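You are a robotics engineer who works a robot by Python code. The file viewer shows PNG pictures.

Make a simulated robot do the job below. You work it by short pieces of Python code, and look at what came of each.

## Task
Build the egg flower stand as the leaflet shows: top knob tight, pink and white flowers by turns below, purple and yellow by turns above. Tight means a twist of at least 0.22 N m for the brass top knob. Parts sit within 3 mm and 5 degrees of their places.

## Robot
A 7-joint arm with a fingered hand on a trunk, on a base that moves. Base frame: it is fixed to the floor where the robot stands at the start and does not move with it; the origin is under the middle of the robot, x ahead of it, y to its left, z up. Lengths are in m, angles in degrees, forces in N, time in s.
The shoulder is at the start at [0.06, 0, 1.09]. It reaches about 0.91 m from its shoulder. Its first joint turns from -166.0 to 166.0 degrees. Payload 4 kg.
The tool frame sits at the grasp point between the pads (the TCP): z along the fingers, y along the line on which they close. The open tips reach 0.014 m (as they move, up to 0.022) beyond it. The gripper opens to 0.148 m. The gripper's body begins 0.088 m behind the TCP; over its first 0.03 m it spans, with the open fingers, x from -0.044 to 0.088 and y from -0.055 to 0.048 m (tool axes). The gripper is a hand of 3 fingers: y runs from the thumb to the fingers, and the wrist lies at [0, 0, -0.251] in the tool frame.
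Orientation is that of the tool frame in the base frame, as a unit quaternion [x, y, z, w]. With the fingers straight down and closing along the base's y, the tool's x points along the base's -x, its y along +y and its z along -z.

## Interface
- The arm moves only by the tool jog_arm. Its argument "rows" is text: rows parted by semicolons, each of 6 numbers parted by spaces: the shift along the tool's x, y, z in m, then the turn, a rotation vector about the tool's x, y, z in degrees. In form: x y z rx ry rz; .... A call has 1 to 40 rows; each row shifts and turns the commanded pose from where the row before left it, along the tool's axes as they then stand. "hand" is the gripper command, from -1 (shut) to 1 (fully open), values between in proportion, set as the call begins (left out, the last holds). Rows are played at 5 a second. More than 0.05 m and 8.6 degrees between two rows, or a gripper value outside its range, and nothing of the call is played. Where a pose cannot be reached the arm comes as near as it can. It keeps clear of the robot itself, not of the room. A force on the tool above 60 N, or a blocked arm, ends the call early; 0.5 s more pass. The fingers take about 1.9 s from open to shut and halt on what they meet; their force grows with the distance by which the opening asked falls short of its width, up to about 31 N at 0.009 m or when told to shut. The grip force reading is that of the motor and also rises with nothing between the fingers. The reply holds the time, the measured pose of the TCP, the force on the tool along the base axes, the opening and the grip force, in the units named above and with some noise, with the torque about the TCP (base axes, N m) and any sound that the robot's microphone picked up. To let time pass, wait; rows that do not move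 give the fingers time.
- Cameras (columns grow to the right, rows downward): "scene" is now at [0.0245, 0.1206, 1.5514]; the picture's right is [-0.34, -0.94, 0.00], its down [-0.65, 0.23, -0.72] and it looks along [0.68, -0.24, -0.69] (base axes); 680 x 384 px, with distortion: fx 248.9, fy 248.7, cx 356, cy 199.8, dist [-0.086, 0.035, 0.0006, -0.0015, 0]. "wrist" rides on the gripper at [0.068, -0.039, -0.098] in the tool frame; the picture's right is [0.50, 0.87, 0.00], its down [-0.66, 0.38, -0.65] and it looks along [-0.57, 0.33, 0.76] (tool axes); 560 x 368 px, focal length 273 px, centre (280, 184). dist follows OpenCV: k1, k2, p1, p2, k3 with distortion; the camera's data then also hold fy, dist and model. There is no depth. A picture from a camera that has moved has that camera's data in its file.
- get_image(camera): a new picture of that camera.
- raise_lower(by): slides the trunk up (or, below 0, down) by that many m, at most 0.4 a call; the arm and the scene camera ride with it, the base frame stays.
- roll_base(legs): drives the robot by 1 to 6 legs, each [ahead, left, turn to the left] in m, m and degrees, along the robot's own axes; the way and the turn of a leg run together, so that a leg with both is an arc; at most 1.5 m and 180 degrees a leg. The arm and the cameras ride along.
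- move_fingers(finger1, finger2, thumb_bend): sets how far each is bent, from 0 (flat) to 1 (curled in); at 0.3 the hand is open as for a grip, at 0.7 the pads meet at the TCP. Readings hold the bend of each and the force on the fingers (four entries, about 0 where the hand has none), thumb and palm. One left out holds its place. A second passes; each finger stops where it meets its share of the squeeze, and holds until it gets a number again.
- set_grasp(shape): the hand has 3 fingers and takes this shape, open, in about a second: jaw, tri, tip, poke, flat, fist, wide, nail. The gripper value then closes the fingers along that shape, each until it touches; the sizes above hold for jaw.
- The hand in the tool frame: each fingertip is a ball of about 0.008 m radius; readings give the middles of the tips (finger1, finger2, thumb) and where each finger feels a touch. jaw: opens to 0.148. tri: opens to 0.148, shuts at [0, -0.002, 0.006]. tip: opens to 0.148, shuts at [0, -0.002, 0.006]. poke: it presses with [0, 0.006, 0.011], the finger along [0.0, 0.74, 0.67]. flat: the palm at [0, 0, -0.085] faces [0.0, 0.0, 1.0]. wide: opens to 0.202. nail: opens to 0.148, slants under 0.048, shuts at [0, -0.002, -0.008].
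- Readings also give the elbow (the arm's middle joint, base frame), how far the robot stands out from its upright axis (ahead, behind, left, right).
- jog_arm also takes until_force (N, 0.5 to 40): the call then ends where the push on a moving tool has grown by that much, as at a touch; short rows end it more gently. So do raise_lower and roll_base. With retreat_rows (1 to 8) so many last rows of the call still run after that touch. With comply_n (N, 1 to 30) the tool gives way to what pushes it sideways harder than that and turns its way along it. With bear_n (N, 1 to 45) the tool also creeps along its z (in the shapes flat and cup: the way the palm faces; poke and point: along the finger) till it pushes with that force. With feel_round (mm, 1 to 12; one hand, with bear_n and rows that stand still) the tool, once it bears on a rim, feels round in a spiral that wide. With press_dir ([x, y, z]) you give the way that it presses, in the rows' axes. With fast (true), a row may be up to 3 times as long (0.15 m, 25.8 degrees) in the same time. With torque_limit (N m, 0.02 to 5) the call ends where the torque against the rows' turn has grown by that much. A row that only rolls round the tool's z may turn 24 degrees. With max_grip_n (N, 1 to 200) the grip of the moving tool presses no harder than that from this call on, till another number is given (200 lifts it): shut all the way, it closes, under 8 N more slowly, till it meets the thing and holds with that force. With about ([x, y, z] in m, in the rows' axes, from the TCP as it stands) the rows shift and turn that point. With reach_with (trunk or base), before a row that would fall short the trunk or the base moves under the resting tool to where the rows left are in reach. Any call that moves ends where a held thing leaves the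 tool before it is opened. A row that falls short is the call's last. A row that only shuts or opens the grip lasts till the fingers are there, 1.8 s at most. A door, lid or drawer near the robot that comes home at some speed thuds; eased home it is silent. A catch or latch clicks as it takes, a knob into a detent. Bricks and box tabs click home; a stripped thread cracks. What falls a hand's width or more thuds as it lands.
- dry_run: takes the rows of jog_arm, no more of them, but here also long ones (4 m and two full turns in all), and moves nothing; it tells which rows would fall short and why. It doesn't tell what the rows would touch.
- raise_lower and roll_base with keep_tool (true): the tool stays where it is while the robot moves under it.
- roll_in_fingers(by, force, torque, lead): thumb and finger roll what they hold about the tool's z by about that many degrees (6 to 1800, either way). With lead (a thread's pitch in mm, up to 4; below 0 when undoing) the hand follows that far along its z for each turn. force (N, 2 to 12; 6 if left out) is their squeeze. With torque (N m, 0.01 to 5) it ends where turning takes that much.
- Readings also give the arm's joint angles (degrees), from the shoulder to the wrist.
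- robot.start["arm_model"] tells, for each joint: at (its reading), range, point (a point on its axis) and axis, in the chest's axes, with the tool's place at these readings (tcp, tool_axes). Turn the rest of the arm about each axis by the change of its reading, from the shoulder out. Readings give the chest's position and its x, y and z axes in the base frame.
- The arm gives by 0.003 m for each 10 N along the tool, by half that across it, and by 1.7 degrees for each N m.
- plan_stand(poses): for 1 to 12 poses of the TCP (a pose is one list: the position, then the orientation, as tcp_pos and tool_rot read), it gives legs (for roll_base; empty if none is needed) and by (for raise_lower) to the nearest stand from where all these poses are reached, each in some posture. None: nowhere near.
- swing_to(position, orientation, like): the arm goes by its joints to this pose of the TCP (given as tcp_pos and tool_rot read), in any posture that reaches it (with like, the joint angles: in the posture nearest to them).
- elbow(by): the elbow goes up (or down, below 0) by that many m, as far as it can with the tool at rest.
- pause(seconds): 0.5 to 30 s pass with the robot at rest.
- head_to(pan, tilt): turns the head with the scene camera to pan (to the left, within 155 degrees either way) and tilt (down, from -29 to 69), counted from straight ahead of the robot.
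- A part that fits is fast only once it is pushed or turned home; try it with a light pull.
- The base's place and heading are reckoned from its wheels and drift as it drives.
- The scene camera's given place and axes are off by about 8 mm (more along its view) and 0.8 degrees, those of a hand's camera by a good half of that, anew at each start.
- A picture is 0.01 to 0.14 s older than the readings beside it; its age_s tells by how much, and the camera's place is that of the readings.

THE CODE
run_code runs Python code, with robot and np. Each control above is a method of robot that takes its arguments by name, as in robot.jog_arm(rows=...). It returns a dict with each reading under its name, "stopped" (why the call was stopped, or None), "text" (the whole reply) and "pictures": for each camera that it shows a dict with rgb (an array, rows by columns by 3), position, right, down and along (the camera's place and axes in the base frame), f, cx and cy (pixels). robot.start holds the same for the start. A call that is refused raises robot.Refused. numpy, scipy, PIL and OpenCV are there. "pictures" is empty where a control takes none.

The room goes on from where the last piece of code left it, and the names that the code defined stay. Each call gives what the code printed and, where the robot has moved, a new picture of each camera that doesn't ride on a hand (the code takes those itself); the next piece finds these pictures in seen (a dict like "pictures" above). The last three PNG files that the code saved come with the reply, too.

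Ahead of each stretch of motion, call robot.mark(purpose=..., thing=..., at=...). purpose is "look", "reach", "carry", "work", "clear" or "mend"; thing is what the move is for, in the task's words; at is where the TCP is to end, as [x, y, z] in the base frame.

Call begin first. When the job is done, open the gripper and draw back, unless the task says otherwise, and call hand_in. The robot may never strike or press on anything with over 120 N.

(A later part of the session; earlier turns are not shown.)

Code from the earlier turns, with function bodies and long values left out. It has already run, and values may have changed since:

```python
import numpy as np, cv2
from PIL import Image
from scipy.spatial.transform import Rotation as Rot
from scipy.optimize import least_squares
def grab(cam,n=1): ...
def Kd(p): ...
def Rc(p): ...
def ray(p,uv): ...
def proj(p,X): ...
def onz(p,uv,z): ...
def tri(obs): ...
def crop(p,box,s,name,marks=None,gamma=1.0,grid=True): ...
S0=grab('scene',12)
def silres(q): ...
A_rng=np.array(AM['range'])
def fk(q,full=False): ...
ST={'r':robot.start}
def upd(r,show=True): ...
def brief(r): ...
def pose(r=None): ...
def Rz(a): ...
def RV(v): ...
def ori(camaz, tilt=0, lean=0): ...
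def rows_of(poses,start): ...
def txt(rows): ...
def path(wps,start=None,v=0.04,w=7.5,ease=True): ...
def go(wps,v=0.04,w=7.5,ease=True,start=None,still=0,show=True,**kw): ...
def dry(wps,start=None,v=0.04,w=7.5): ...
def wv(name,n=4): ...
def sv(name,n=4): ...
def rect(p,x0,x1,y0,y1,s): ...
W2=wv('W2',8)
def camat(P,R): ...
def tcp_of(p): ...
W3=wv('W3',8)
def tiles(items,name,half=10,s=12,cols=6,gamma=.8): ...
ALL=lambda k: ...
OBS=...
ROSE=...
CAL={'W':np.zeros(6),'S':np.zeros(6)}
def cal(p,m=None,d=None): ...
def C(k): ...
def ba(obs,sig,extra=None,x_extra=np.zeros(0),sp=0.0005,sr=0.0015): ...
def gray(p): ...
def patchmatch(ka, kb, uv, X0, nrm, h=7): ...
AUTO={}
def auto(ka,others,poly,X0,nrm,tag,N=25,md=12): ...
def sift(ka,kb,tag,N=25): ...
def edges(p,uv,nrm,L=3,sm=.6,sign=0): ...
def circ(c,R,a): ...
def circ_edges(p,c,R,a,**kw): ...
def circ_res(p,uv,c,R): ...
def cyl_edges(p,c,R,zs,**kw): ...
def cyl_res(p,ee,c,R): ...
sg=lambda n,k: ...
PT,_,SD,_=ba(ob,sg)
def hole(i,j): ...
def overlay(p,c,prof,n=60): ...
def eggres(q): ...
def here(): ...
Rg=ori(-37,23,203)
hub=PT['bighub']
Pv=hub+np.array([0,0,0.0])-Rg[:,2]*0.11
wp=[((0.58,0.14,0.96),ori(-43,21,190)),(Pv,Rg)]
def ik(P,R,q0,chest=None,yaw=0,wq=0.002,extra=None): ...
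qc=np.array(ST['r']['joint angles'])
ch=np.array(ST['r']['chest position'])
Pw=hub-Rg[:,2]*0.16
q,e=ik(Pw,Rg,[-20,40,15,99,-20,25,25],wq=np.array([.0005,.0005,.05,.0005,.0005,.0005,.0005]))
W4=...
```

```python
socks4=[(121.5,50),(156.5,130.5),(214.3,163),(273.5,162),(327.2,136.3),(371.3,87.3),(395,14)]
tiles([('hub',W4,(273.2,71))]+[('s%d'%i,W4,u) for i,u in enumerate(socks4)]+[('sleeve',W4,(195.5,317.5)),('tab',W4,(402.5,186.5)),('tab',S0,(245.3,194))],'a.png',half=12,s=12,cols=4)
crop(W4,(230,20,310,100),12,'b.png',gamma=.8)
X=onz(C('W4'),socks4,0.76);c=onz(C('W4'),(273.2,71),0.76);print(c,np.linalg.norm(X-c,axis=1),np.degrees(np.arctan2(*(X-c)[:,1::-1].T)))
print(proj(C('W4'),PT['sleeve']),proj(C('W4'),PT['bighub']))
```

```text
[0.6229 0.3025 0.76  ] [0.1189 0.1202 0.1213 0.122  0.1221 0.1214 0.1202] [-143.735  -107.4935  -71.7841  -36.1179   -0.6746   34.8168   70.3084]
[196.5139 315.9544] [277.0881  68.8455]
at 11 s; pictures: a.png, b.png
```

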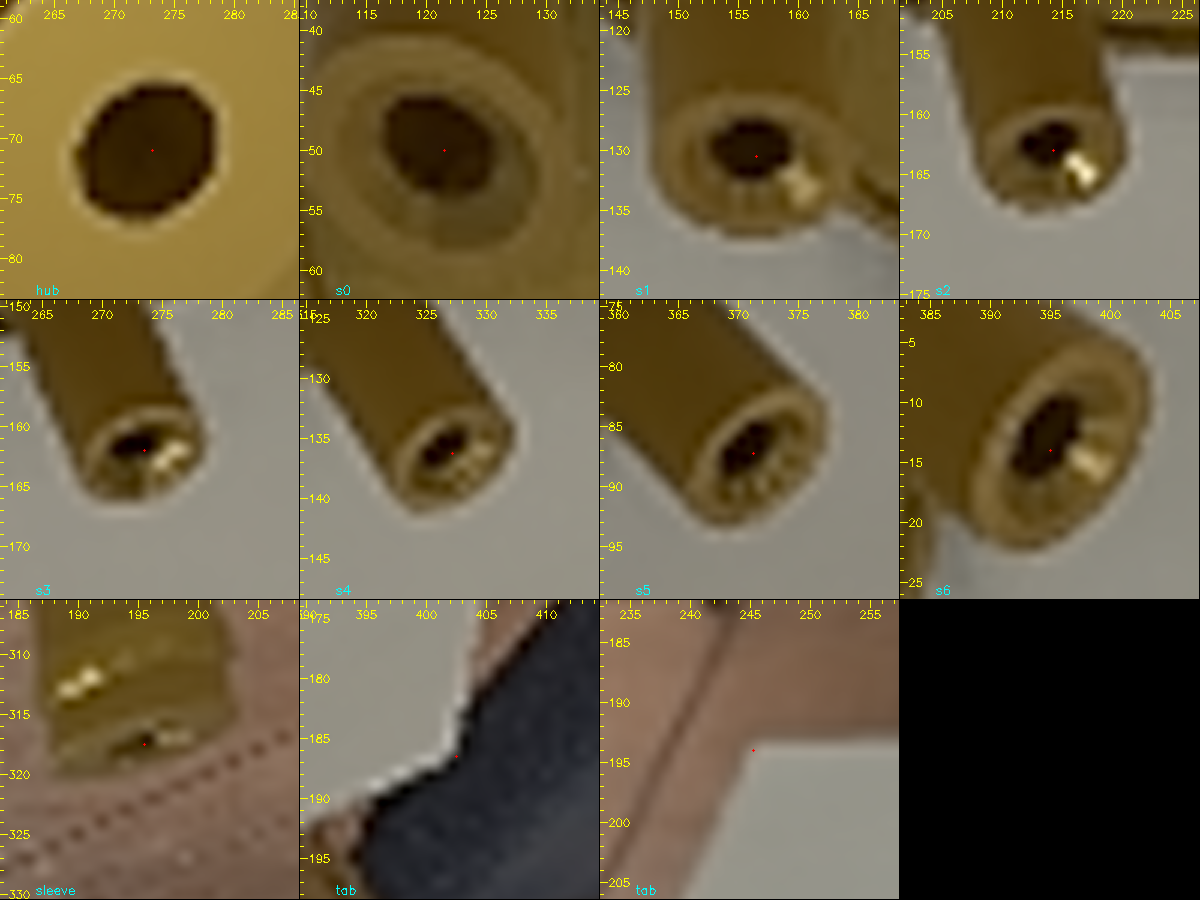

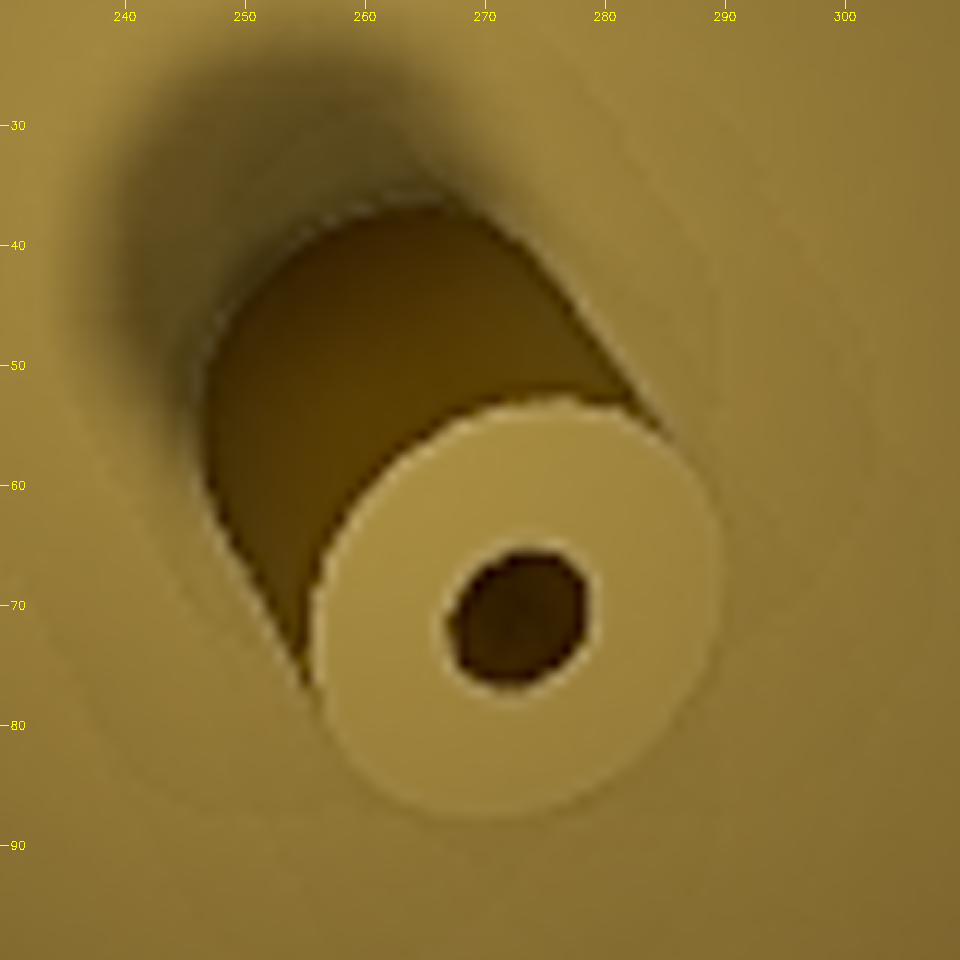

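```python
OBS['bighub']['W4']=(272.8,71.15);OBS['sleeve']['W4']=(195.3,317.2);OBS['tabfl']={'W4':(402.3,186.6),'S0':(245.3,193.2)}
socks4=np.array([(121.7,50.6),(156.6,131.3),(214.5,163.1),(273.4,162.3),(327.1,136.6),(371.0,87.4),(395.7,13.8)]);idx4=np.array([-4,-3,-2,-1,0,1,2])
socksS=np.array([(257.3,238.3),(274.8,238.4),(287,246.5),(289.6,261.5),(280.3,278.5),(260.7,289.3),(240.3,289.5),(228.3,278.5),(228.8,261.8),(240,246.8)]);idxS=-np.arange(10)
ob={**OBS,**{k:ROSE[k] for k in('r10','r20','r21','r30','r31')},**AUTO}
PT,_,SD,_=ba(ob,sg)
hub=PT['bighub'];a=np.arange(0,360,10.)
c4=C('W4')
hc=onz(c4,(272.8,71.15),hub[2])
E_hole,s1=circ_edges(c4,hc,0.0052,a,L=2.5);E_top,s2=circ_edges(c4,hc,0.0155,a,L=2.5);E_top=E_top[s2>4]
ab=np.arange(85,240,8.);E_bot,s3=circ_edges(c4,hc-[0,0,.026],0.0155,ab,L=3.5)
rod=np.array([0.6663,-0.1823]);E_rod={k:cyl_edges(C(k),rod,.004,np.linspace(.83,.95,13),L=2) for k in('W2','W3')}
E_foot={}
for k in('W2','W3','W0','S0'):
    d=rod-C(k)['position'][:2];az=np.degrees(np.arctan2(d[1],d[0]));aa=az+np.r_[np.arange(-80,-19,10.),np.arange(20,81,10.)]
    e,s=circ_edges(C(k),np.r_[rod,.7375],.0875,aa,L=3);E_foot[k]=e[s>5]
crop(W4,(230,20,310,100),10,'a.png',gamma=.8,marks=np.r_[E_hole,E_top,E_bot])
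Image.fromarray(np.hstack([crop(W2,(260,0,400,210),5,None,marks=np.r_[E_foot['W2'],np.concatenate(E_rod['W2'])]),crop(W3,(140,45,280,255),5,None,marks=np.r_[E_foot['W3'],np.concatenate(E_rod['W3'])])])).save('b.png')
```

```text
cost 80.19265402234228 390 
W [ 2.5876 -4.2355 -1.1573] [0.1264 0.1497 0.1155] sd [1.5764 3.0768 2.8796] [0.1679 0.1306 0.0962] 
S [ 0.1533 -9.6902 -3.0757] [ 0.0214 -0.6074  0.2759] sd [3.7169 4.4991 2.9318] [0.2491 0.1776 0.1308]
W0 [ 0.0767 -0.0659 -0.0358] [-0.0039  0.0131 -0.0095]
W1 [ 0.1616  0.0003 -0.1481] [-0.0687 -0.066  -0.0473]
W2 [-0.7478  0.3324  0.3788] [0.0714 0.0175 0.0255]
W3 [ 0.3059 -0.4107 -0.1418] [-0.0355  0.0327  0.0139]
W4 [ 0.0576  0.1365 -0.0632] [0.0281 0.0089 0.028 ]
at 11 s; pictures: a.png, b.png
```

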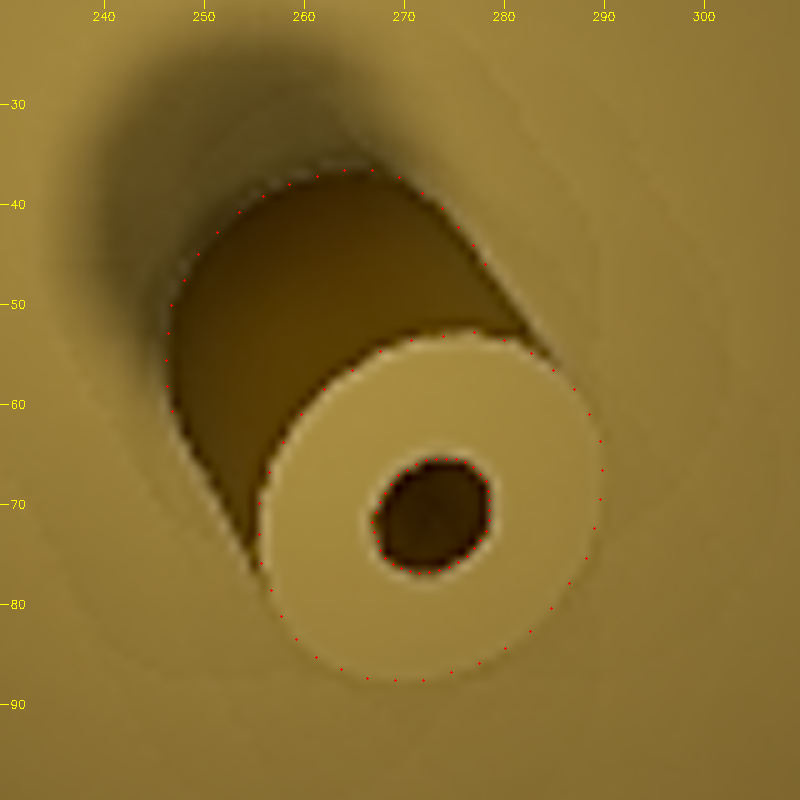

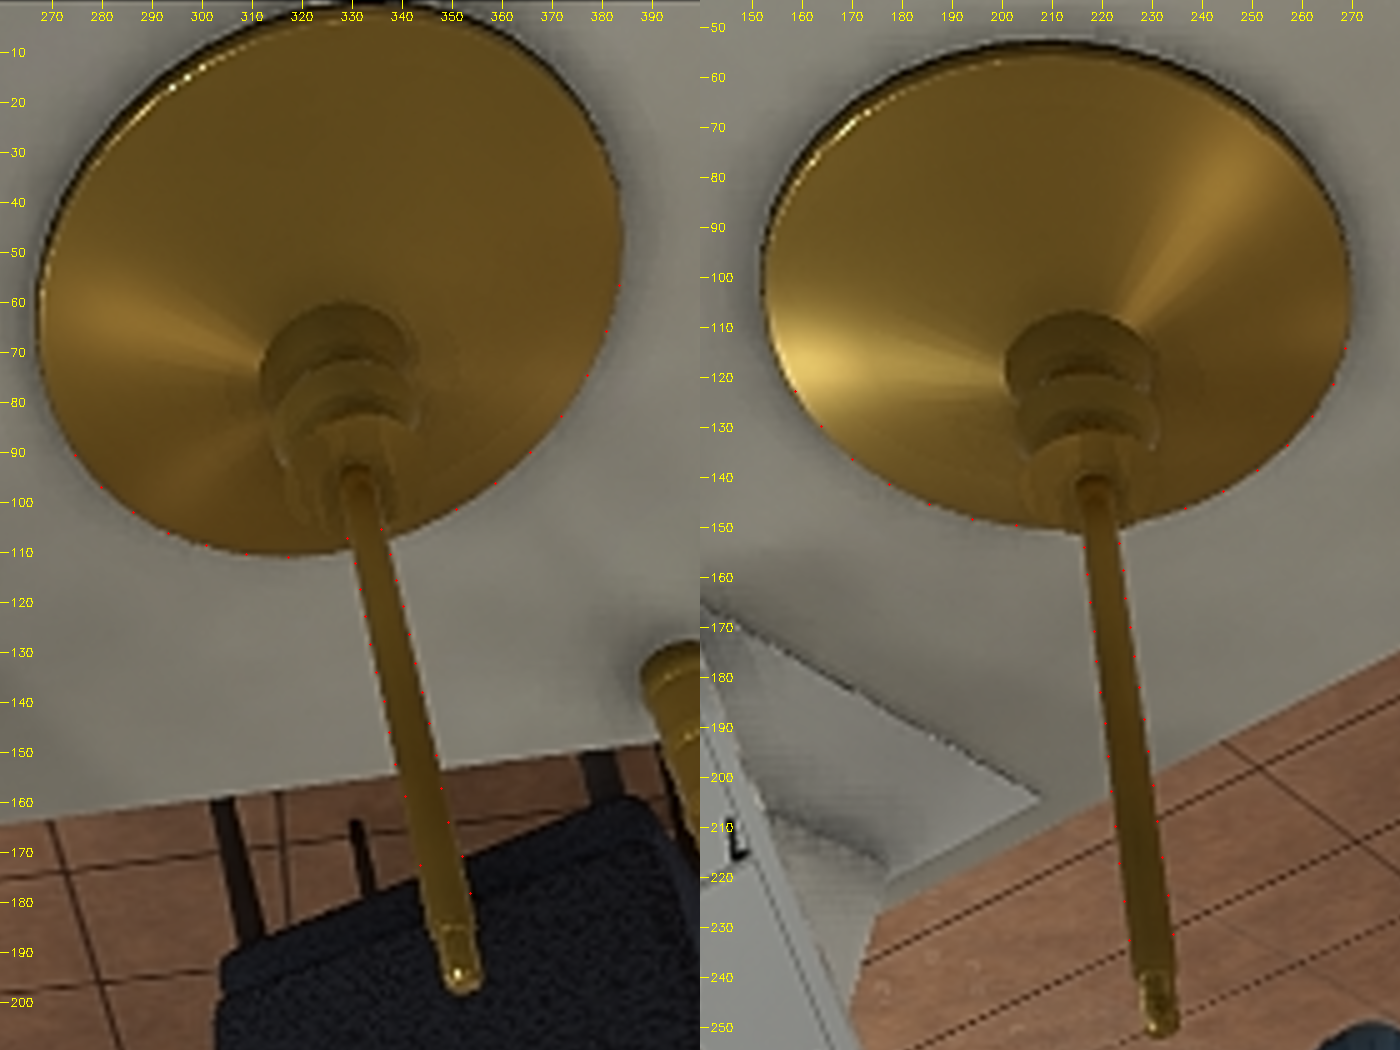

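```python
def toolcam(m): return cal(camat(np.zeros(3),np.eye(3)),m)
def mount_of(cams):
    # tool-frame camera from a fitted view is not needed; use CALX captured in ba
    pass
def ex1(cams,X,e):
    rx,ry,rr,fR,fz,hR,oR,pz,ringR,sz,yaw=e;h=X['bighub'];out=[]
    for k in E_rod: out.append(cyl_res(cams[k],E_rod[k],(rx,ry),rr)/.5)
    for k in E_foot:
        if len(E_foot[k]): out.append(circ_res(cams[k],E_foot[k],np.array([rx,ry,fz]),fR)/.6)
    out+=[(X['rodtip'][:2]-[rx,ry])/.0003]
    c=cams['W4'];out+=[circ_res(c,E_hole,h,oR)/.5,circ_res(c,E_top,h,hR)/.5,circ_res(c,E_bot,np.r_[h[:2],pz],hR)/.6]
    out.append(((proj(c,circ(np.r_[h[:2],sz],ringR,yaw*100+36.*idx4))-socks4)/.3).ravel())
    out.append(((proj(cams['S0'],circ(np.r_[h[:2],sz],ringR,yaw*100+36.*idxS))-socksS)/.5).ravel())
    out.append([(X['smallhub'][2]-h[2])/.001,(X['tabfl'][2]-X['flap'][2]+.001)/.002,(X['h30'][2]-X['h33'][2])/.0005,(X['h30'][2]-X['h00'][2])/.0005,(X['h30'][2]-X['h31'][2])/.0005])
    return np.concatenate(out)
PT,E1,SD,SE=ba(ob,sg,ex1,np.array([.6663,-.1823,.004,.0875,.7375,.0155,.0052,.735,.12,.762,-0.005]))
print(dict(zip('rx,ry,rr,fR,fz,hR,oR,pz,ringR,sz,yaw'.split(','),zip(E1.round(4).tolist(),(SE*1e3).round(2).tolist()))))
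for n in OBS: print(n,PT[n],SD[n]*1e3)
print(proj(toolcam(CAL['W']),np.array(ST['r']['fingertips'])))
```

```text
cost 95.86930860475809 629 
W [ 2.5102 -4.6139 -1.8305] [0.0066 0.2569 0.1445] sd [1.4525 3.0524 2.7925] [0.0986 0.0973 0.0792] 
S [ 0.4304 -8.41   -4.7755] [ 0.1104 -0.6636  0.2491] sd [3.2721 3.4863 2.5372] [0.1749 0.1529 0.101 ]
W0 [ 0.0939 -0.0682 -0.0052] [-0.0056  0.0096  0.0064]
W1 [ 0.1536 -0.0771 -0.3104] [-0.0701 -0.0521 -0.0563]
W2 [-0.8186  0.4323  0.4714] [0.0645 0.0232 0.0297]
W3 [ 0.3312 -0.3471 -0.0717] [-0.0124  0.05    0.0146]
W4 [ 0.0676  0.0803 -0.0869] [ 0.024  -0.0335  0.0103]
{'rx': (0.6659, 1.52), 'ry': (-0.1825, 1.33), 'rr': (0.0047, 0.09), 'fR': (0.0877, 0.66), 'fz': (0.7385, 4.64), 'hR': (0.016, 0.12), 'oR': (0.0054, 0.08), 'pz': (0.7356, 4.71), 'ringR': (0.1156, 0.67), 'sz': (0.7695, 4.56), 'yaw': (-0.0047, 1.33)}
sleeve [ 0.8805 -0.1085  0.8163] [2.0827 1.425  4.4485]
leaf_bl [ 0.616  -0.3555  0.7366] [1.5483 1.5674 4.6055]
leaf_tl [ 0.7598 -0.4017  0.9983] [2.0104 2.0438 4.0998]
leaf_tr [ 0.6318 -0.8052  0.9972] [4.9385 6.6538 4.6875]
flap [ 0.7989 -0.4154  0.7338] [2.5022 2.4262 4.912 ]
rodtip [ 0.6658 -0.1826  0.9701] [1.5299 1.3388 4.1242]
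g47 [ 0.6157 -0.5054  0.82  ] [1.6836 1.9574 4.5106]
g14 [ 0.6582 -0.5194  0.8967] [1.7953 1.995  4.323 ]
bighub [0.619  0.3025 0.7659] [2.002  1.5758 4.5636]
smallhub [0.4492 0.0762 0.7659] [1.8324 1.7102 4.6013]
h30 [ 0.2735 -0.3245  0.7706] [1.4752 1.3804 4.8118]
h31 [ 0.2512 -0.3886  0.7706] [1.4045 1.3419 4.8216]
h33 [ 0.2076 -0.5171  0.7706] [1.2926 1.5698 4.8381]
h00 [ 0.4672 -0.3886  0.7706] [1.3838 1.5938 4.8275]
boardfl [ 0.4979 -0.3776  0.7647] [1.9009 3.3173 6.5282]
tabfl [1.0838 0.3507 0.7325] [5.7555 1.9742 5.0107]
[[455.8002  91.2379]
 [275.5417 268.9838]
 [ 87.494   93.2254]]
at 11 s; pictures: none, as the robot has not moved
```

```python
def hv(opening): return float(opening/0.148*2-1)
th=26.;Rg=ori(-37,th,203)
hT=np.array([0,np.cos(np.radians(th)),np.sin(np.radians(th))]);print(Rg@hT)
al_=np.radians(13);xf=.024*np.cos(al_);Ftip=np.array([0,xf*np.tan(np.radians(30)),.012]);A_t=Ftip-hT*.024*np.sin(al_);print(A_t)
hub=PT['bighub'];pz=E1[7]
Pg=np.r_[hub[:2],pz+.020]-Rg@A_t;print(Pg)
r=go([(Pg-Rg[:,2]*.04,Rg)],start=here(),v=.03,hand=hv(.060),still=2)
print(r['fingertips'],r['bend'])
W5=wv('W5',8);S5=sv('S5',6)
crop(W5,(0,0,560,368),2.5,'a.png',gamma=.8,marks=np.r_[proj(toolcam(CAL['W']),np.array(r['fingertips'])),proj(C('W5'),circ(hub,.016,np.arange(0,360,10.)))])
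```

```text
[0.9205 0.3907 0.    ]
[0.     0.0086 0.0096]
[0.6079 0.2978 0.7604]
t 12.6 stop None P [0.5929, 0.2918, 0.7967] F [-0.1, 0.0, -0.4] T [-0.03, -0.01, 0.02] open 0.056 grip 0.1 [0.0, 0.0, 0.1, 0.1, 0.1, 0.0] q [-27.8, 51.8, 2.9, 94.3, -30.4, 9.2, 34.9]
   err mm [1.0986 0.868  0.3178] deg [0.1501 0.1653 0.156 ]
[[0.0262, 0.0139, 0.0053], [-0.026, 0.0142, 0.0042], [-0.0001, -0.0372, 0.0051]] [0.59, 0.59, 0.53]
at 13 s; pictures: scene, a.png
```

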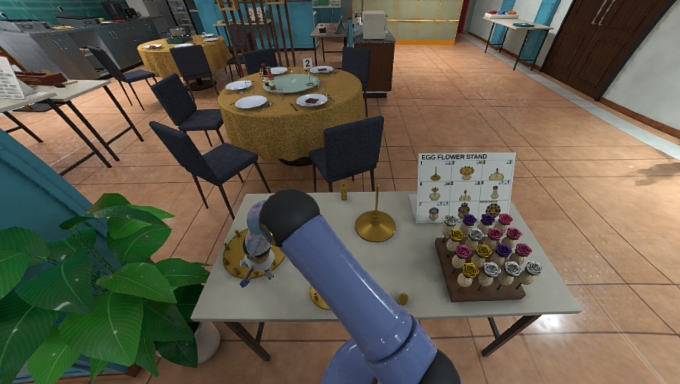

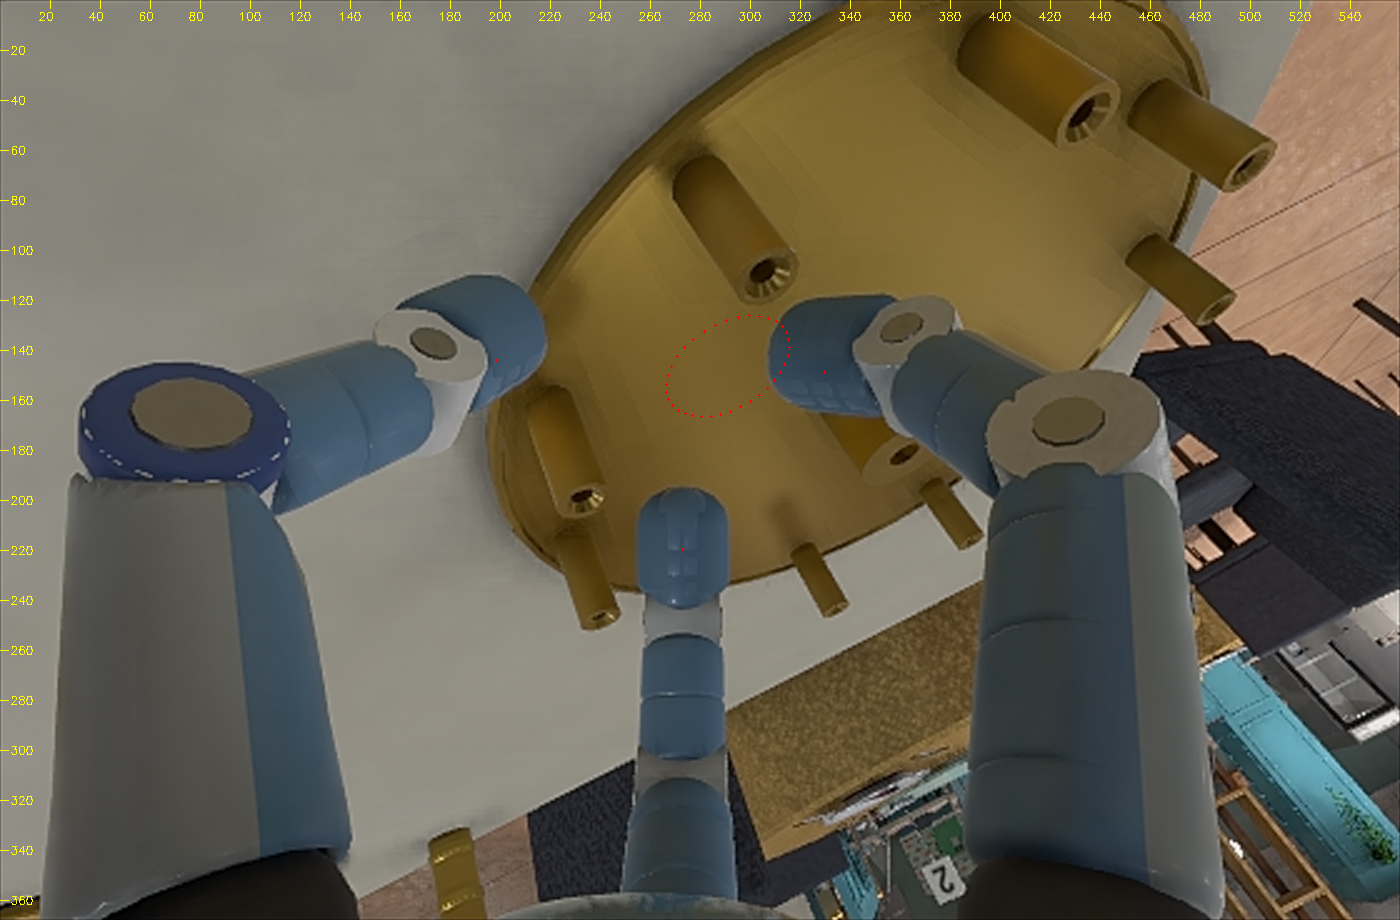

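```python
print(r['text'])
s5=np.array([(233,199.5),(306.5,109),(434.5,44.5),(499.5,65.5),(487,122),(388,216),(334.5,243),(240,246.5)]);i5=np.array([0,-1,-2,-3,-4,-6,-7,-9])
c5=C('W5');X=onz(c5,s5,E1[9]);c=onz(c5,(361.3,182),hub[2]);print(c,np.linalg.norm((X-c)[:,:2],axis=1),np.degrees(np.arctan2(*(X-c)[:,1::-1].T)))
tiles([('hub',W5,(361.3,182))]+[('s%d'%i,W5,u) for i,u in enumerate(s5)],'a.png',half=16,s=10,cols=4)
crop(S5,(200,190,330,310),8,'b.png',gamma=.8)
```

```text
time: 12.6
tcp_pos: [0.5929, 0.2918, 0.7967]
tool_rot: [0.537, 0.813, 0.188, 0.122]
ft_force: [-0.1, 0.0, -0.4]
mean force: [0.17, 0.18, -0.44]
wrist_torque: [-0.03, -0.01, 0.02]
opening: 0.056
finger_force: 0.1
shape: jaw
bend: [0.59, 0.59, 0.53]
finger forces: [0.0, 0.0, 0.1, 0.1, 0.1, 0.0]
fingertips: [[0.0262, 0.0139, 0.0053], [-0.026, 0.0142, 0.0042], [-0.0001, -0.0372, 0.0051]]
joint angles: [-27.8, 51.8, 2.9, 94.3, -30.4, 9.2, 34.9]
elbow: [0.3116, 0.1346, 1.2717]
joints allow a turn about the tool's z of: [220.0, -240.0]
trunk travel left (down, up): [-0.525, 0.065]
robot x, y, heading: [-0.0005, 0.001, -0.0]
stands out: [0.637, 0.285, 0.355, 0.261]
chest position: [-0.0, 0.0002, 1.0906]
chest axes: [[1.0, 0.0, -0.0001], [0.0, 1.0, -0.0001], [0.0001, 0.0001, 1.0]]
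head pan, tilt: [-19.7, 43.8]
[0.7173 0.3197 0.7659] [0.1189 0.1193 0.1199 0.1197 0.1196 0.1173 0.1164 0.1178] [-145.8012  178.1069  142.5154  106.5688   71.1376   -1.3157  -37.3928 -110.4701]
at 13 s; pictures: a.png, b.png
```

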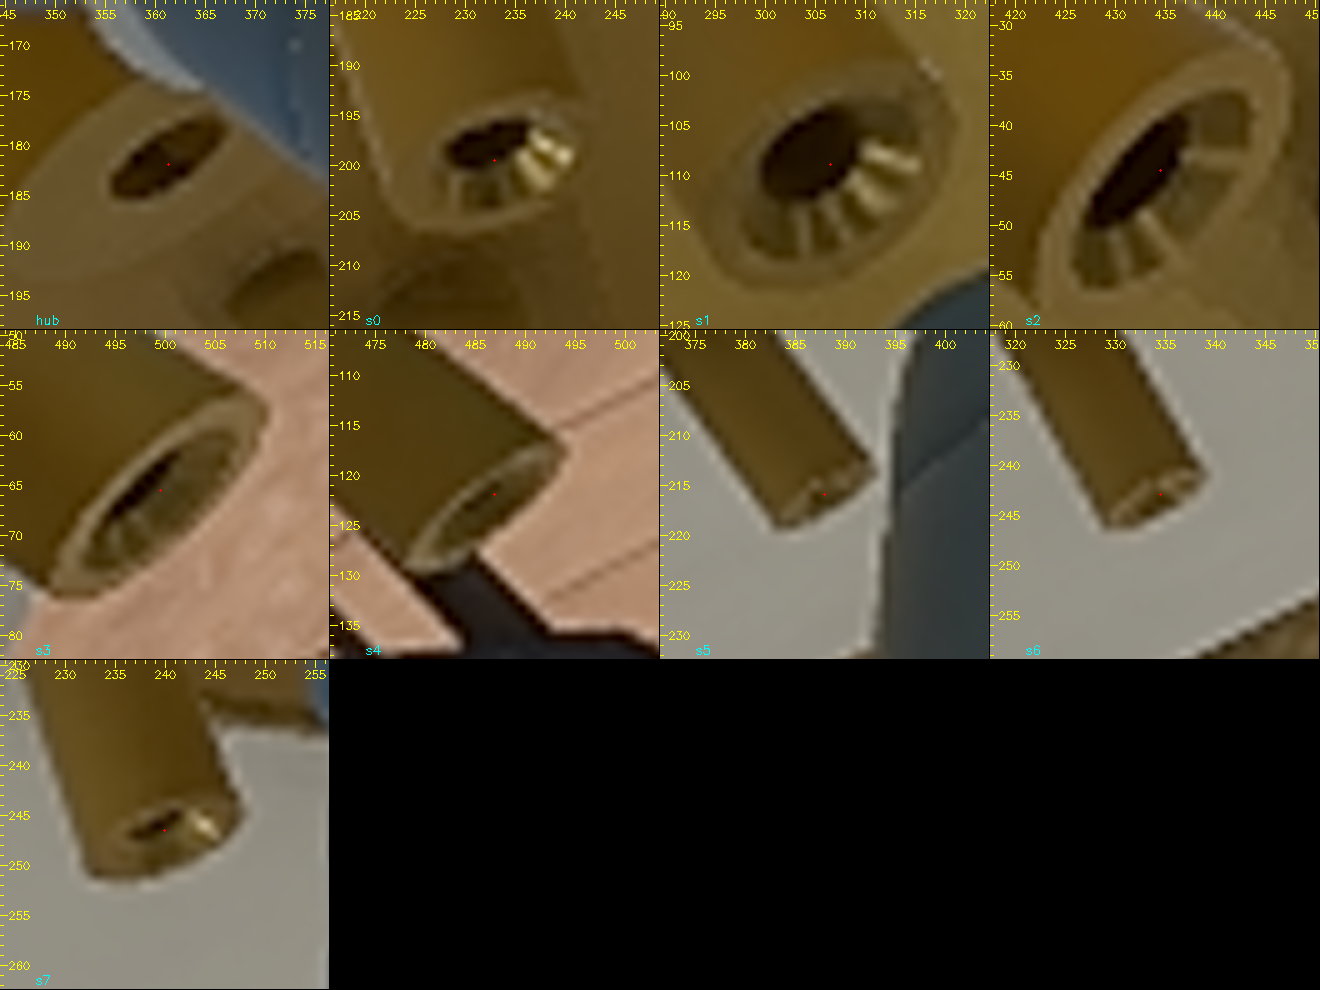

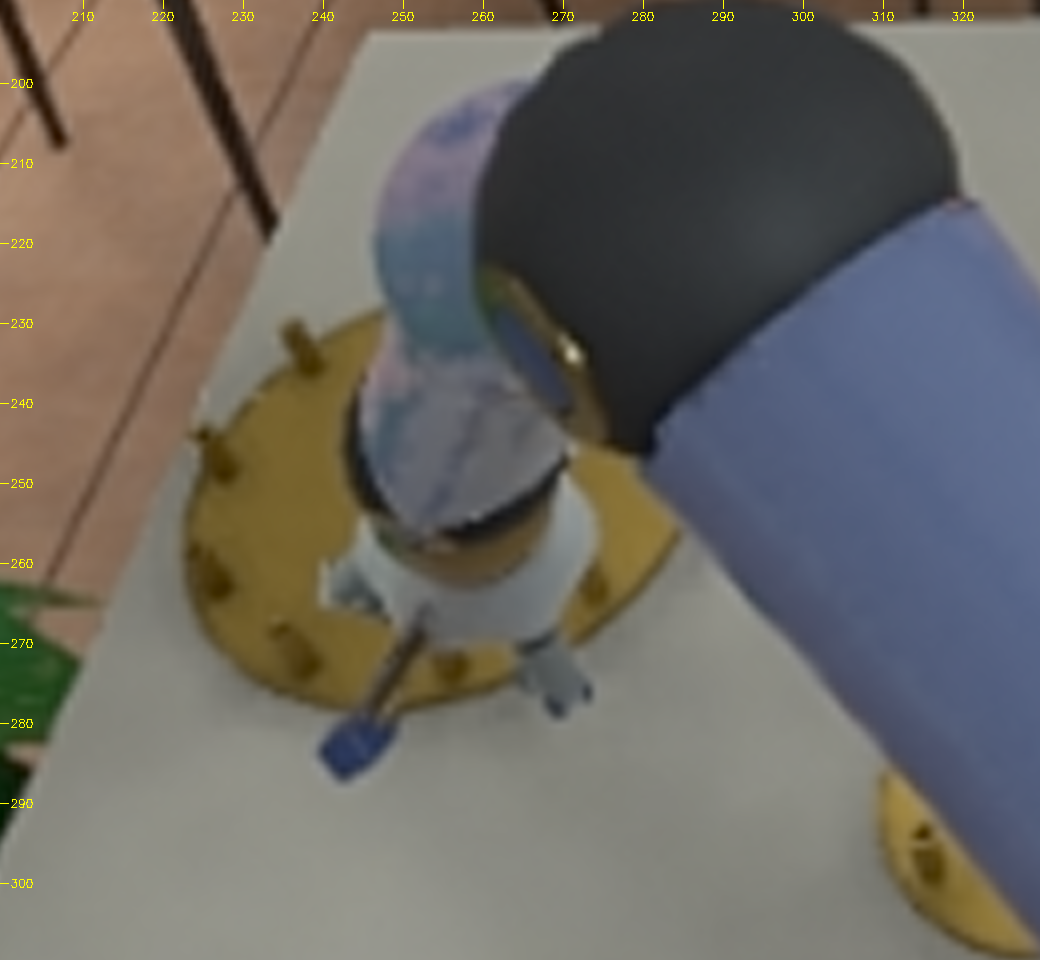

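```python
tc=toolcam(CAL['W'])
def fplane(uv,az,off):
    a=np.radians(az);e=np.array([np.cos(a),np.sin(a),0]);n=np.array([-e[1],e[0],0]);n*=np.sign(n@tc['position'])
    v=ray(tc,uv);t=(off-n@tc['position'])/(n@v);X=tc['position']+t*v;return np.array([X@e,X[2]])
for n,uv,az,off in [('f1 open distal',(463,93),30,.0085),('f1 open mid',(478.5,165.5),30,.0095),('th open distal',(70.5,93.5),270,.0085),('th open mid',(53.5,164.5),270,.012),
                    ('f1 .59 distal',(360.5,130.5),30,.0085),('f1 .59 mid',(427,168),30,.0095),('th .53 distal',(173.5,137),270,.0085),('th .53 mid',(76.5,165),270,.012),
                    ('f1 base',(435,355),30,0),('th base',(75,355),270,0),('f1 tipvis open',(463,86),30,0),('f1 tipvis .59',(330,141),30,0),('th tipvis .53',(195,133),270,0)]:
    print(n,fplane(uv,az,off)*1000)
def tierfit(p,socks,idx,hubuv,x0,ringR,dz,level=True):
    def pts(x):
        R=RV([x[4],x[5],0]) if not level else np.eye(3)
        return x[:3]+circ([0,0,dz],ringR,x[3]+36.*idx)@R.T
    def f(x):
        o=(proj(p,pts(x))-socks).ravel()
        if hubuv is not None: o=np.r_[o,(proj(p,x[:3])-hubuv)*2]
        return np.r_[o,x[4:]*.001]
    s=least_squares(f,np.r_[x0,0,0],x_scale=[.001]*3+[.1]*3);return s.x,s.fun
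s5=np.array([(232.6,199.6),(306.4,109.8),(434.8,45.0),(499.3,66.0),(486.3,123.3),(387.9,215.8),(334.2,243.2),(240.1,246.6)]);i5=np.array([-4,-5,-6,-7,-8,0,-1,-3])
for lv in (True,False): print(tierfit(c5,s5,i5,np.array((361.2,181.2)),[.717,.32,.766,-1],E1[8],E1[9]-hub[2],lv))
```

```text
f1 open distal [78.6836 -8.437 ]
f1 open mid [ 66.7769 -41.503 ]
th open distal [79.703  -9.7528]
th open mid [ 66.3393 -43.3044]
f1 .59 distal [44.6081 -3.1334]
f1 .59 mid [ 56.5464 -35.8391]
th .53 distal [46.2874 -9.086 ]
th .53 mid [ 62.5306 -40.9785]
f1 base [ 40.0122 -77.1187]
th base [ 43.677  -77.3374]
f1 tipvis open [85.4644  7.876 ]
f1 tipvis .59 [30.6447 12.3382]
th tipvis .53 [40.2013 11.5852]
(array([ 0.7108,  0.3204,  0.7685, -1.5679,  0.    ,  0.    ]), array([ 0.3902, -0.3585, -0.2216, -0.6201, -0.405 ,  0.2941, -0.2425, -0.2361, -0.2507, -0.4192,  0.1983,  0.3549, -0.1958,  0.4209, -0.2878,  0.6144,  0.6999,
        0.3009,  0.    ,  0.    ]))
(array([ 0.7107,  0.3204,  0.7684, -1.5217,  0.1631,  0.1715]), array([ 0.2347, -0.2846, -0.2626, -0.2539, -0.0778,  0.5819,  0.128 , -0.1113, -0.1303, -0.459 ,  0.0062, -0.009 , -0.4102, -0.0313, -0.4459,  0.3371,  0.4821,
        0.0642,  0.0002,  0.0002]))
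at 13 s; pictures: none, as the robot has not moved
```

```python
th=24.;Rg=ori(-37,th,203);hT=np.array([0,np.cos(np.radians(th)),np.sin(np.radians(th))])
hub2=np.array([0.7115,0.3204,0.7675])
A_t=np.array([0,0.0145,0.009])-hT*.0255*np.sin(np.radians(9))
Pg=(hub2-[0,0,0.005])-Rg@A_t;print(A_t,Pg)
Pp=Pg-Rg[:,2]*.04
robot.mark(purpose='mend',thing='large tier',at=[float(v) for v in Pg])
P0,R0=here()
r=go([(P0*.6+Pp*.4+[0,0,.018],Rg),(Pp,Rg)],start=(P0,R0),v=.03)
r=upd(robot.move_fingers(finger1=0.55,finger2=0.55,thumb_bend=0.64));print(r['fingertips'],r['bend'])
W6=wv('W6',8)
crop(W6,(0,0,560,368),2.5,'a.png',gamma=.8,marks=np.r_[proj(toolcam(CAL['W']),np.array(r['fingertips'])),proj(C('W6'),circ(hub2,.016,np.arange(0,360,10.)))])
```

```text
[0.     0.0109 0.0074] [0.6996 0.3154 0.7648]
t 14.2 stop None P [0.6834, 0.3096, 0.8019] F [0.3, -0.4, -0.2] T [0.04, 0.04, -0.01] open 0.0601 grip 0.0 [0.1, 0.0, 0.0, 0.0, 0.1, 0.1] q [-18.4, 65.4, 16.3, 64.2, -30.0, 29.9, 22.4]
   err mm [-1.2328  0.6044  0.534 ] deg [ 0.0382 -0.0547  0.0126]
t 15.1 stop None P [0.6833, 0.3096, 0.802] F [-0.5, 0.1, -0.1] T [0.01, 0.0, 0.0] open 0.0329 grip 0.1 [0.0, 0.0, 0.1, 0.0, 0.0, 0.0] q [-18.5, 65.3, 16.2, 64.4, -30.0, 29.6, 22.6]
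[[0.0313, 0.0182, 0.0051], [-0.031, 0.0177, 0.006], [0.0, -0.019, 0.0059]] [0.55, 0.55, 0.64]
at 15 s; pictures: scene, a.png
```

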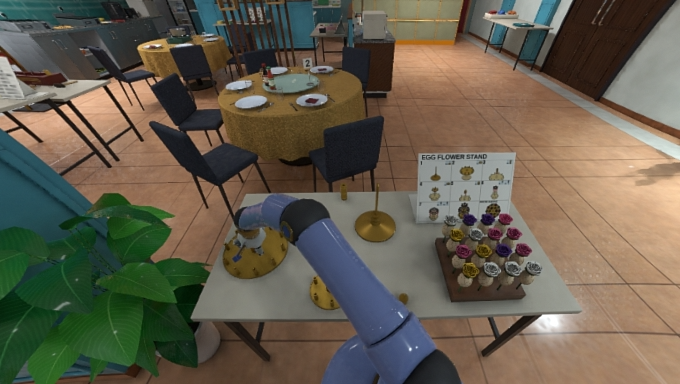

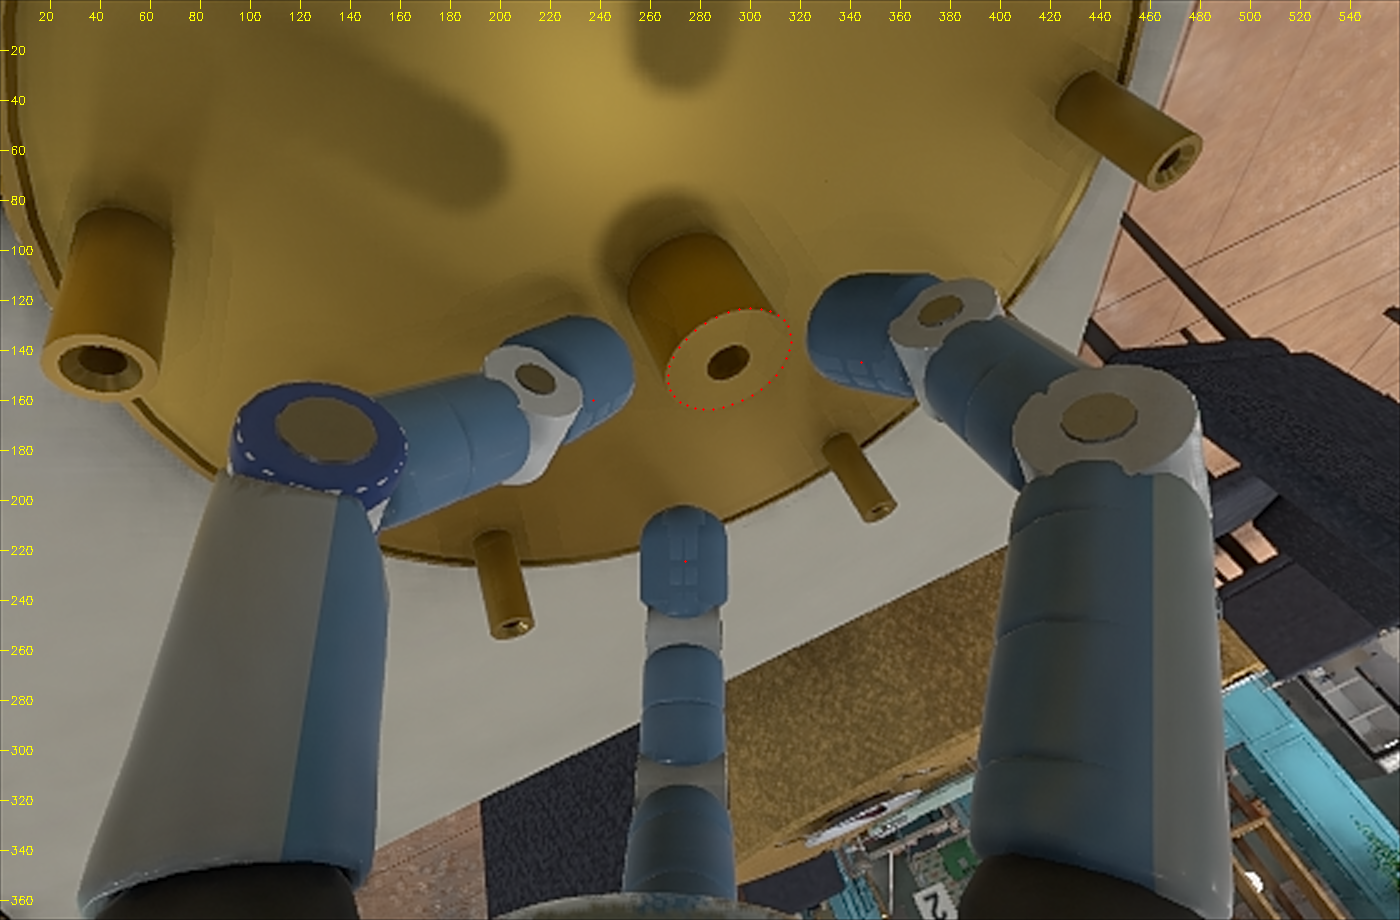

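```python
c6=C('W6');a=np.arange(0,360,10.)
h6=onz(c6,(291.2,144.7),hub2[2])
E6_hole,_=circ_edges(c6,h6,.0054,a,L=2.5);E6_top,s2=circ_edges(c6,h6,.016,a,L=2.5);E6_top=E6_top[s2>3.5]
def sockfit(p,c,R=.006,L=2.5,it=2):
    c=np.array(c,float)
    for _ in range(it):
        d=c[:2]-p['position'][:2];az=np.degrees(np.arctan2(d[1],d[0]))
        e,s=circ_edges(p,c,R,az+np.arange(-100,101,12.5),L=L);e=e[s>2.5]
        q=least_squares(lambda x:circ_res(p,e,np.r_[x,c[2]],R),c[:2],loss='soft_l1',f_scale=.3,x_scale=1e-3);c[:2]=q.x
    return proj(p,c),e
s6=np.array([(40.3,146.8),(205,250.3),(351.5,204.3),(469.7,64.5)]);i6=np.array([-4,-2,0,2])
print(tierfit(c6,s6,i6,np.array((291.2,144.7)),[.717,.32,.766,-1],E1[8],E1[9]-hub[2]))
tiles([('s%d'%i,W6,u) for i,u in enumerate(s6)],'a.png',half=26,s=7,cols=4)
crop(W6,(190,85,400,260),6,'b.png',gamma=.8,marks=np.r_[E6_hole,E6_top])
```

```text
(array([ 0.7107,  0.3202,  0.768 , -1.4631,  0.    ,  0.    ]), array([-0.0297, -0.1485,  0.0327,  0.4681,  0.3092, -0.2669, -0.263 ,  0.0083,  0.044 ,  0.0219,  0.    ,  0.    ]))
at 15 s; pictures: a.png, b.png
```

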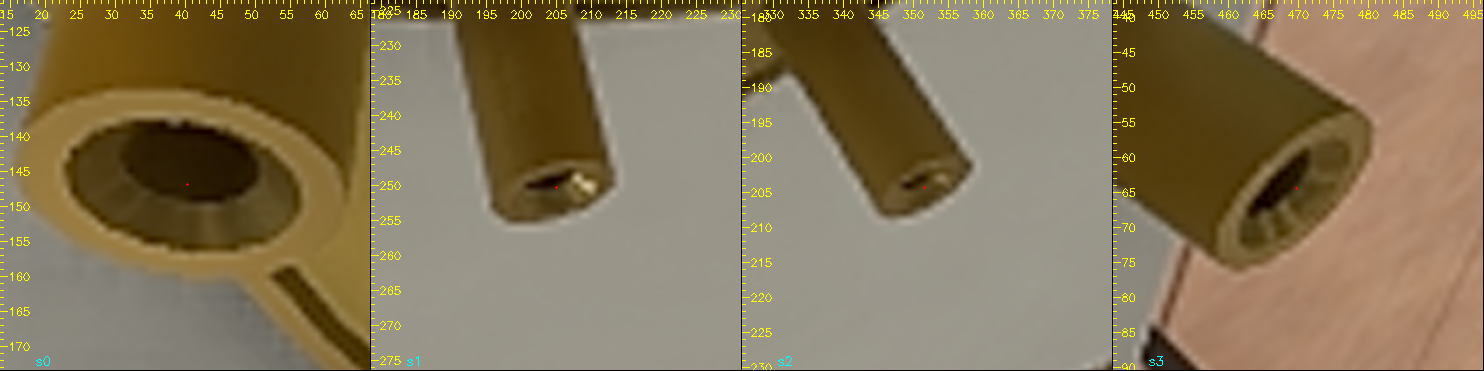

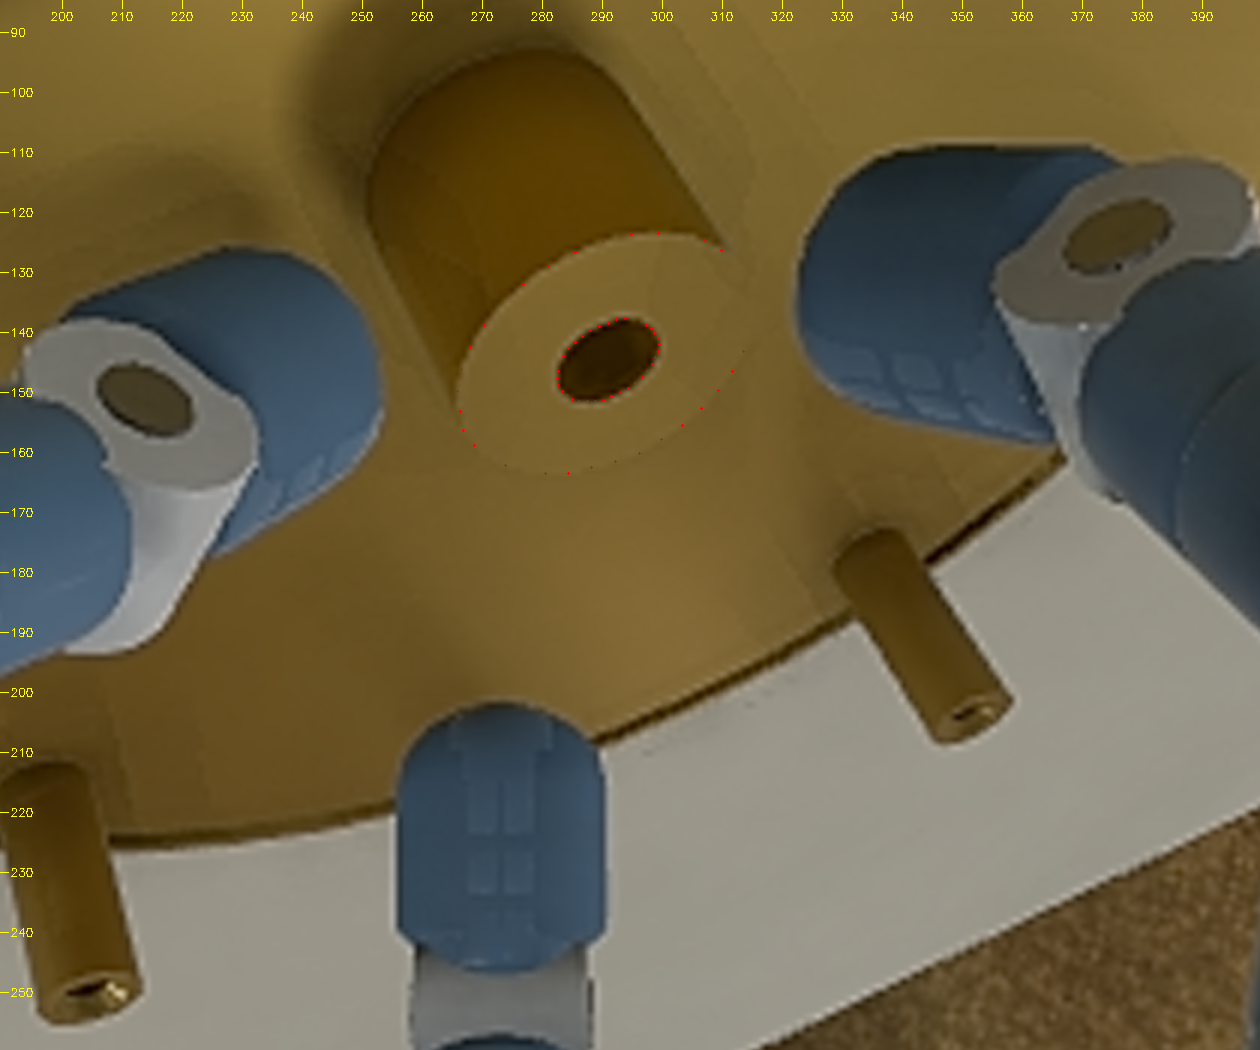

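```python
def ex2(cams,X,e):
    o=ex1(cams,X,e[:11]);rx,ry,rr,fR,fz,hR,oR,pz,ringR,sz,yaw,x2,y2,yaw2=e;h=np.array([x2,y2,X['bighub'][2]]);out=[o]
    out.append(((proj(cams['W5'],circ(np.r_[h[:2],sz],ringR,yaw2*100+36.*i5))-s5)/.35).ravel())
    out.append((proj(cams['W5'],h)-(361.2,181.2))/.3)
    out.append(((proj(cams['W6'],circ(np.r_[h[:2],sz],ringR,yaw2*100+36.*i6))-s6)/.35).ravel())
    c=cams['W6'];out+=[circ_res(c,E6_hole,h,oR)/.5,circ_res(c,E6_top,h,hR)/.5]
    return np.concatenate(out)
ex2.views=['W5','W6']
PT,E2,SD,SE=ba(ob,sg,ex2,np.r_[E1,.7107,.3202,-.015])
print(dict(zip('rx,ry,rr,fR,fz,hR,oR,pz,ringR,sz,yaw,x2,y2,yaw2'.split(','),zip(E2.round(4).tolist(),(SE*1e3).round(2).tolist()))))
for n in ('sleeve','rodtip','bighub','smallhub','h30','tabfl'): print(n,PT[n],SD[n]*1e3)
```

```text
cost 110.45284479279658 732 
W [ 2.4255 -2.4472 -4.3753] [-0.1076  0.2916  0.0987] sd [1.4509 2.6948 2.5561] [0.0731 0.0868 0.0716] 
S [  0.2031 -10.0345  -6.6128] [ 0.1563 -0.6508  0.2233] sd [3.2646 3.3321 2.4596] [0.1736 0.1531 0.099 ]
W0 [ 0.043  -0.0748 -0.0191] [-0.003   0.0364  0.0101]
W1 [ 0.2563  0.0024 -0.2529] [-0.0467 -0.0708 -0.037 ]
W2 [-0.9842  0.5402  0.6057] [0.0756 0.0158 0.0276]
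W3 [ 0.3646 -0.3374 -0.0597] [0.0053 0.0316 0.0153]
W4 [ 0.0627 -0.081   0.5071] [ 0.0387 -0.054  -0.0039]
W5 [ 0.2899 -0.2229 -0.6836] [-0.0515 -0.0027  0.0248]
W6 [-0.2899  0.2229 -0.1235] [-0.0373  0.0546 -0.0388]
{'rx': (0.6647, 1.43), 'ry': (-0.1821, 1.31), 'rr': (0.0047, 0.09), 'fR': (0.0873, 0.63), 'fz': (0.744, 3.92), 'hR': (0.0159, 0.08), 'oR': (0.0054, 0.05), 'pz': (0.7416, 3.62), 'ringR': (0.1147, 0.44), 'sz': (0.7754, 3.56), 'yaw': (-0.0048, 1.31), 'x2': (0.7082, 1.76), 'y2': (0.3196, 1.41), 'yaw2': (-0.0146, 1.29)}
sleeve [ 0.8782 -0.1081  0.8217] [1.8479 1.3938 3.7385]
rodtip [ 0.6647 -0.1821  0.9742] [1.4467 1.3164 3.5969]
bighub [0.6169 0.3017 0.7717] [1.7097 1.51   3.5689]
smallhub [0.448  0.0759 0.7714] [1.7415 1.7011 3.7214]
h30 [ 0.2735 -0.324   0.7749] [1.476  1.3337 4.2742]
tabfl [1.0807 0.3496 0.7382] [5.5757 1.9118 4.3262]
at 15 s; pictures: none, as the robot has not moved
```

```python
hub2=np.array([E2[11],E2[12],PT['bighub'][2]])
Pg=np.r_[(hub2-Rg@A_t)[:2],0.766]
robot.mark(purpose='reach',thing='large tier',at=[float(v) for v in Pg])
st=here();P1=Pg+[0,0,.006]
ps=[(st[0]+(P1-st[0])*u,Rg) for u in np.linspace(0,1,8)[1:]]+[(P1-[0,0,.002*k],Rg) for k in range(1,8)]
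rows=np.r_[rows_of(ps,st),[np.r_[Rg.T@[0,0,.0015],0,0,0]]]
r=upd(robot.jog_arm(rows=txt(rows),until_force=2.5,retreat_rows=1));print(r['text'])
print(here()[0])
W7=wv('W7',8)
crop(W7,(140,80,420,300),5,'a.png',gamma=.8,marks=np.r_[proj(toolcam(CAL['W']),np.array(r['fingertips'])),proj(C('W7'),circ(hub2,.016,np.arange(0,360,10.)))])
```

```text
t 18.8 stop None P [0.6977, 0.3134, 0.7665] F [-0.8, 0.2, 1.3] T [0.02, 0.04, 0.01] open 0.0349 grip 0.9 [0.0, 0.1, 0.0, 0.0, 1.4, 0.0] q [-19.4, 72.0, 15.9, 56.8, -29.7, 30.3, 21.5]
time: 18.8
tcp_pos: [0.6977, 0.3134, 0.7665]
tool_rot: [0.541, 0.814, 0.174, 0.115]
ft_force: [-0.8, 0.2, 1.3]
wrist_torque: [0.02, 0.04, 0.01]
opening: 0.0349
finger_force: 0.9
shape: fingers
bend: [0.55, 0.55, 0.63]
finger forces: [0.0, 0.1, 0.0, 0.0, 1.4, 0.0]
fingertips: [[0.0313, 0.0182, 0.0051], [-0.031, 0.0177, 0.006], [0.0006, -0.0208, 0.006]]
touch: [-, -, [0.0, -0.0234, 0.0144]]
joint angles: [-19.4, 72.0, 15.9, 56.8, -29.7, 30.3, 21.5]
elbow: [0.3677, 0.1203, 1.1639]
joints allow a turn about the tool's z of: [190.0, -210.0]
a touch in row 12; it went on from row 15
trunk travel left (down, up): [-0.525, 0.065]
robot x, y, heading: [-0.0005, 0.001, -0.0]
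stands out: [0.745, 0.285, 0.38, 0.261]
chest position: [-0.0002, 0.0002, 1.0906]
chest axes: [[1.0, 0.0, 0.0001], [0.0, 1.0, -0.0001], [-0.0001, 0.0001, 1.0]]
head pan, tilt: [-19.7, 43.8]
[0.6961 0.3141 0.7662]
at 19 s; pictures: scene, a.png
```

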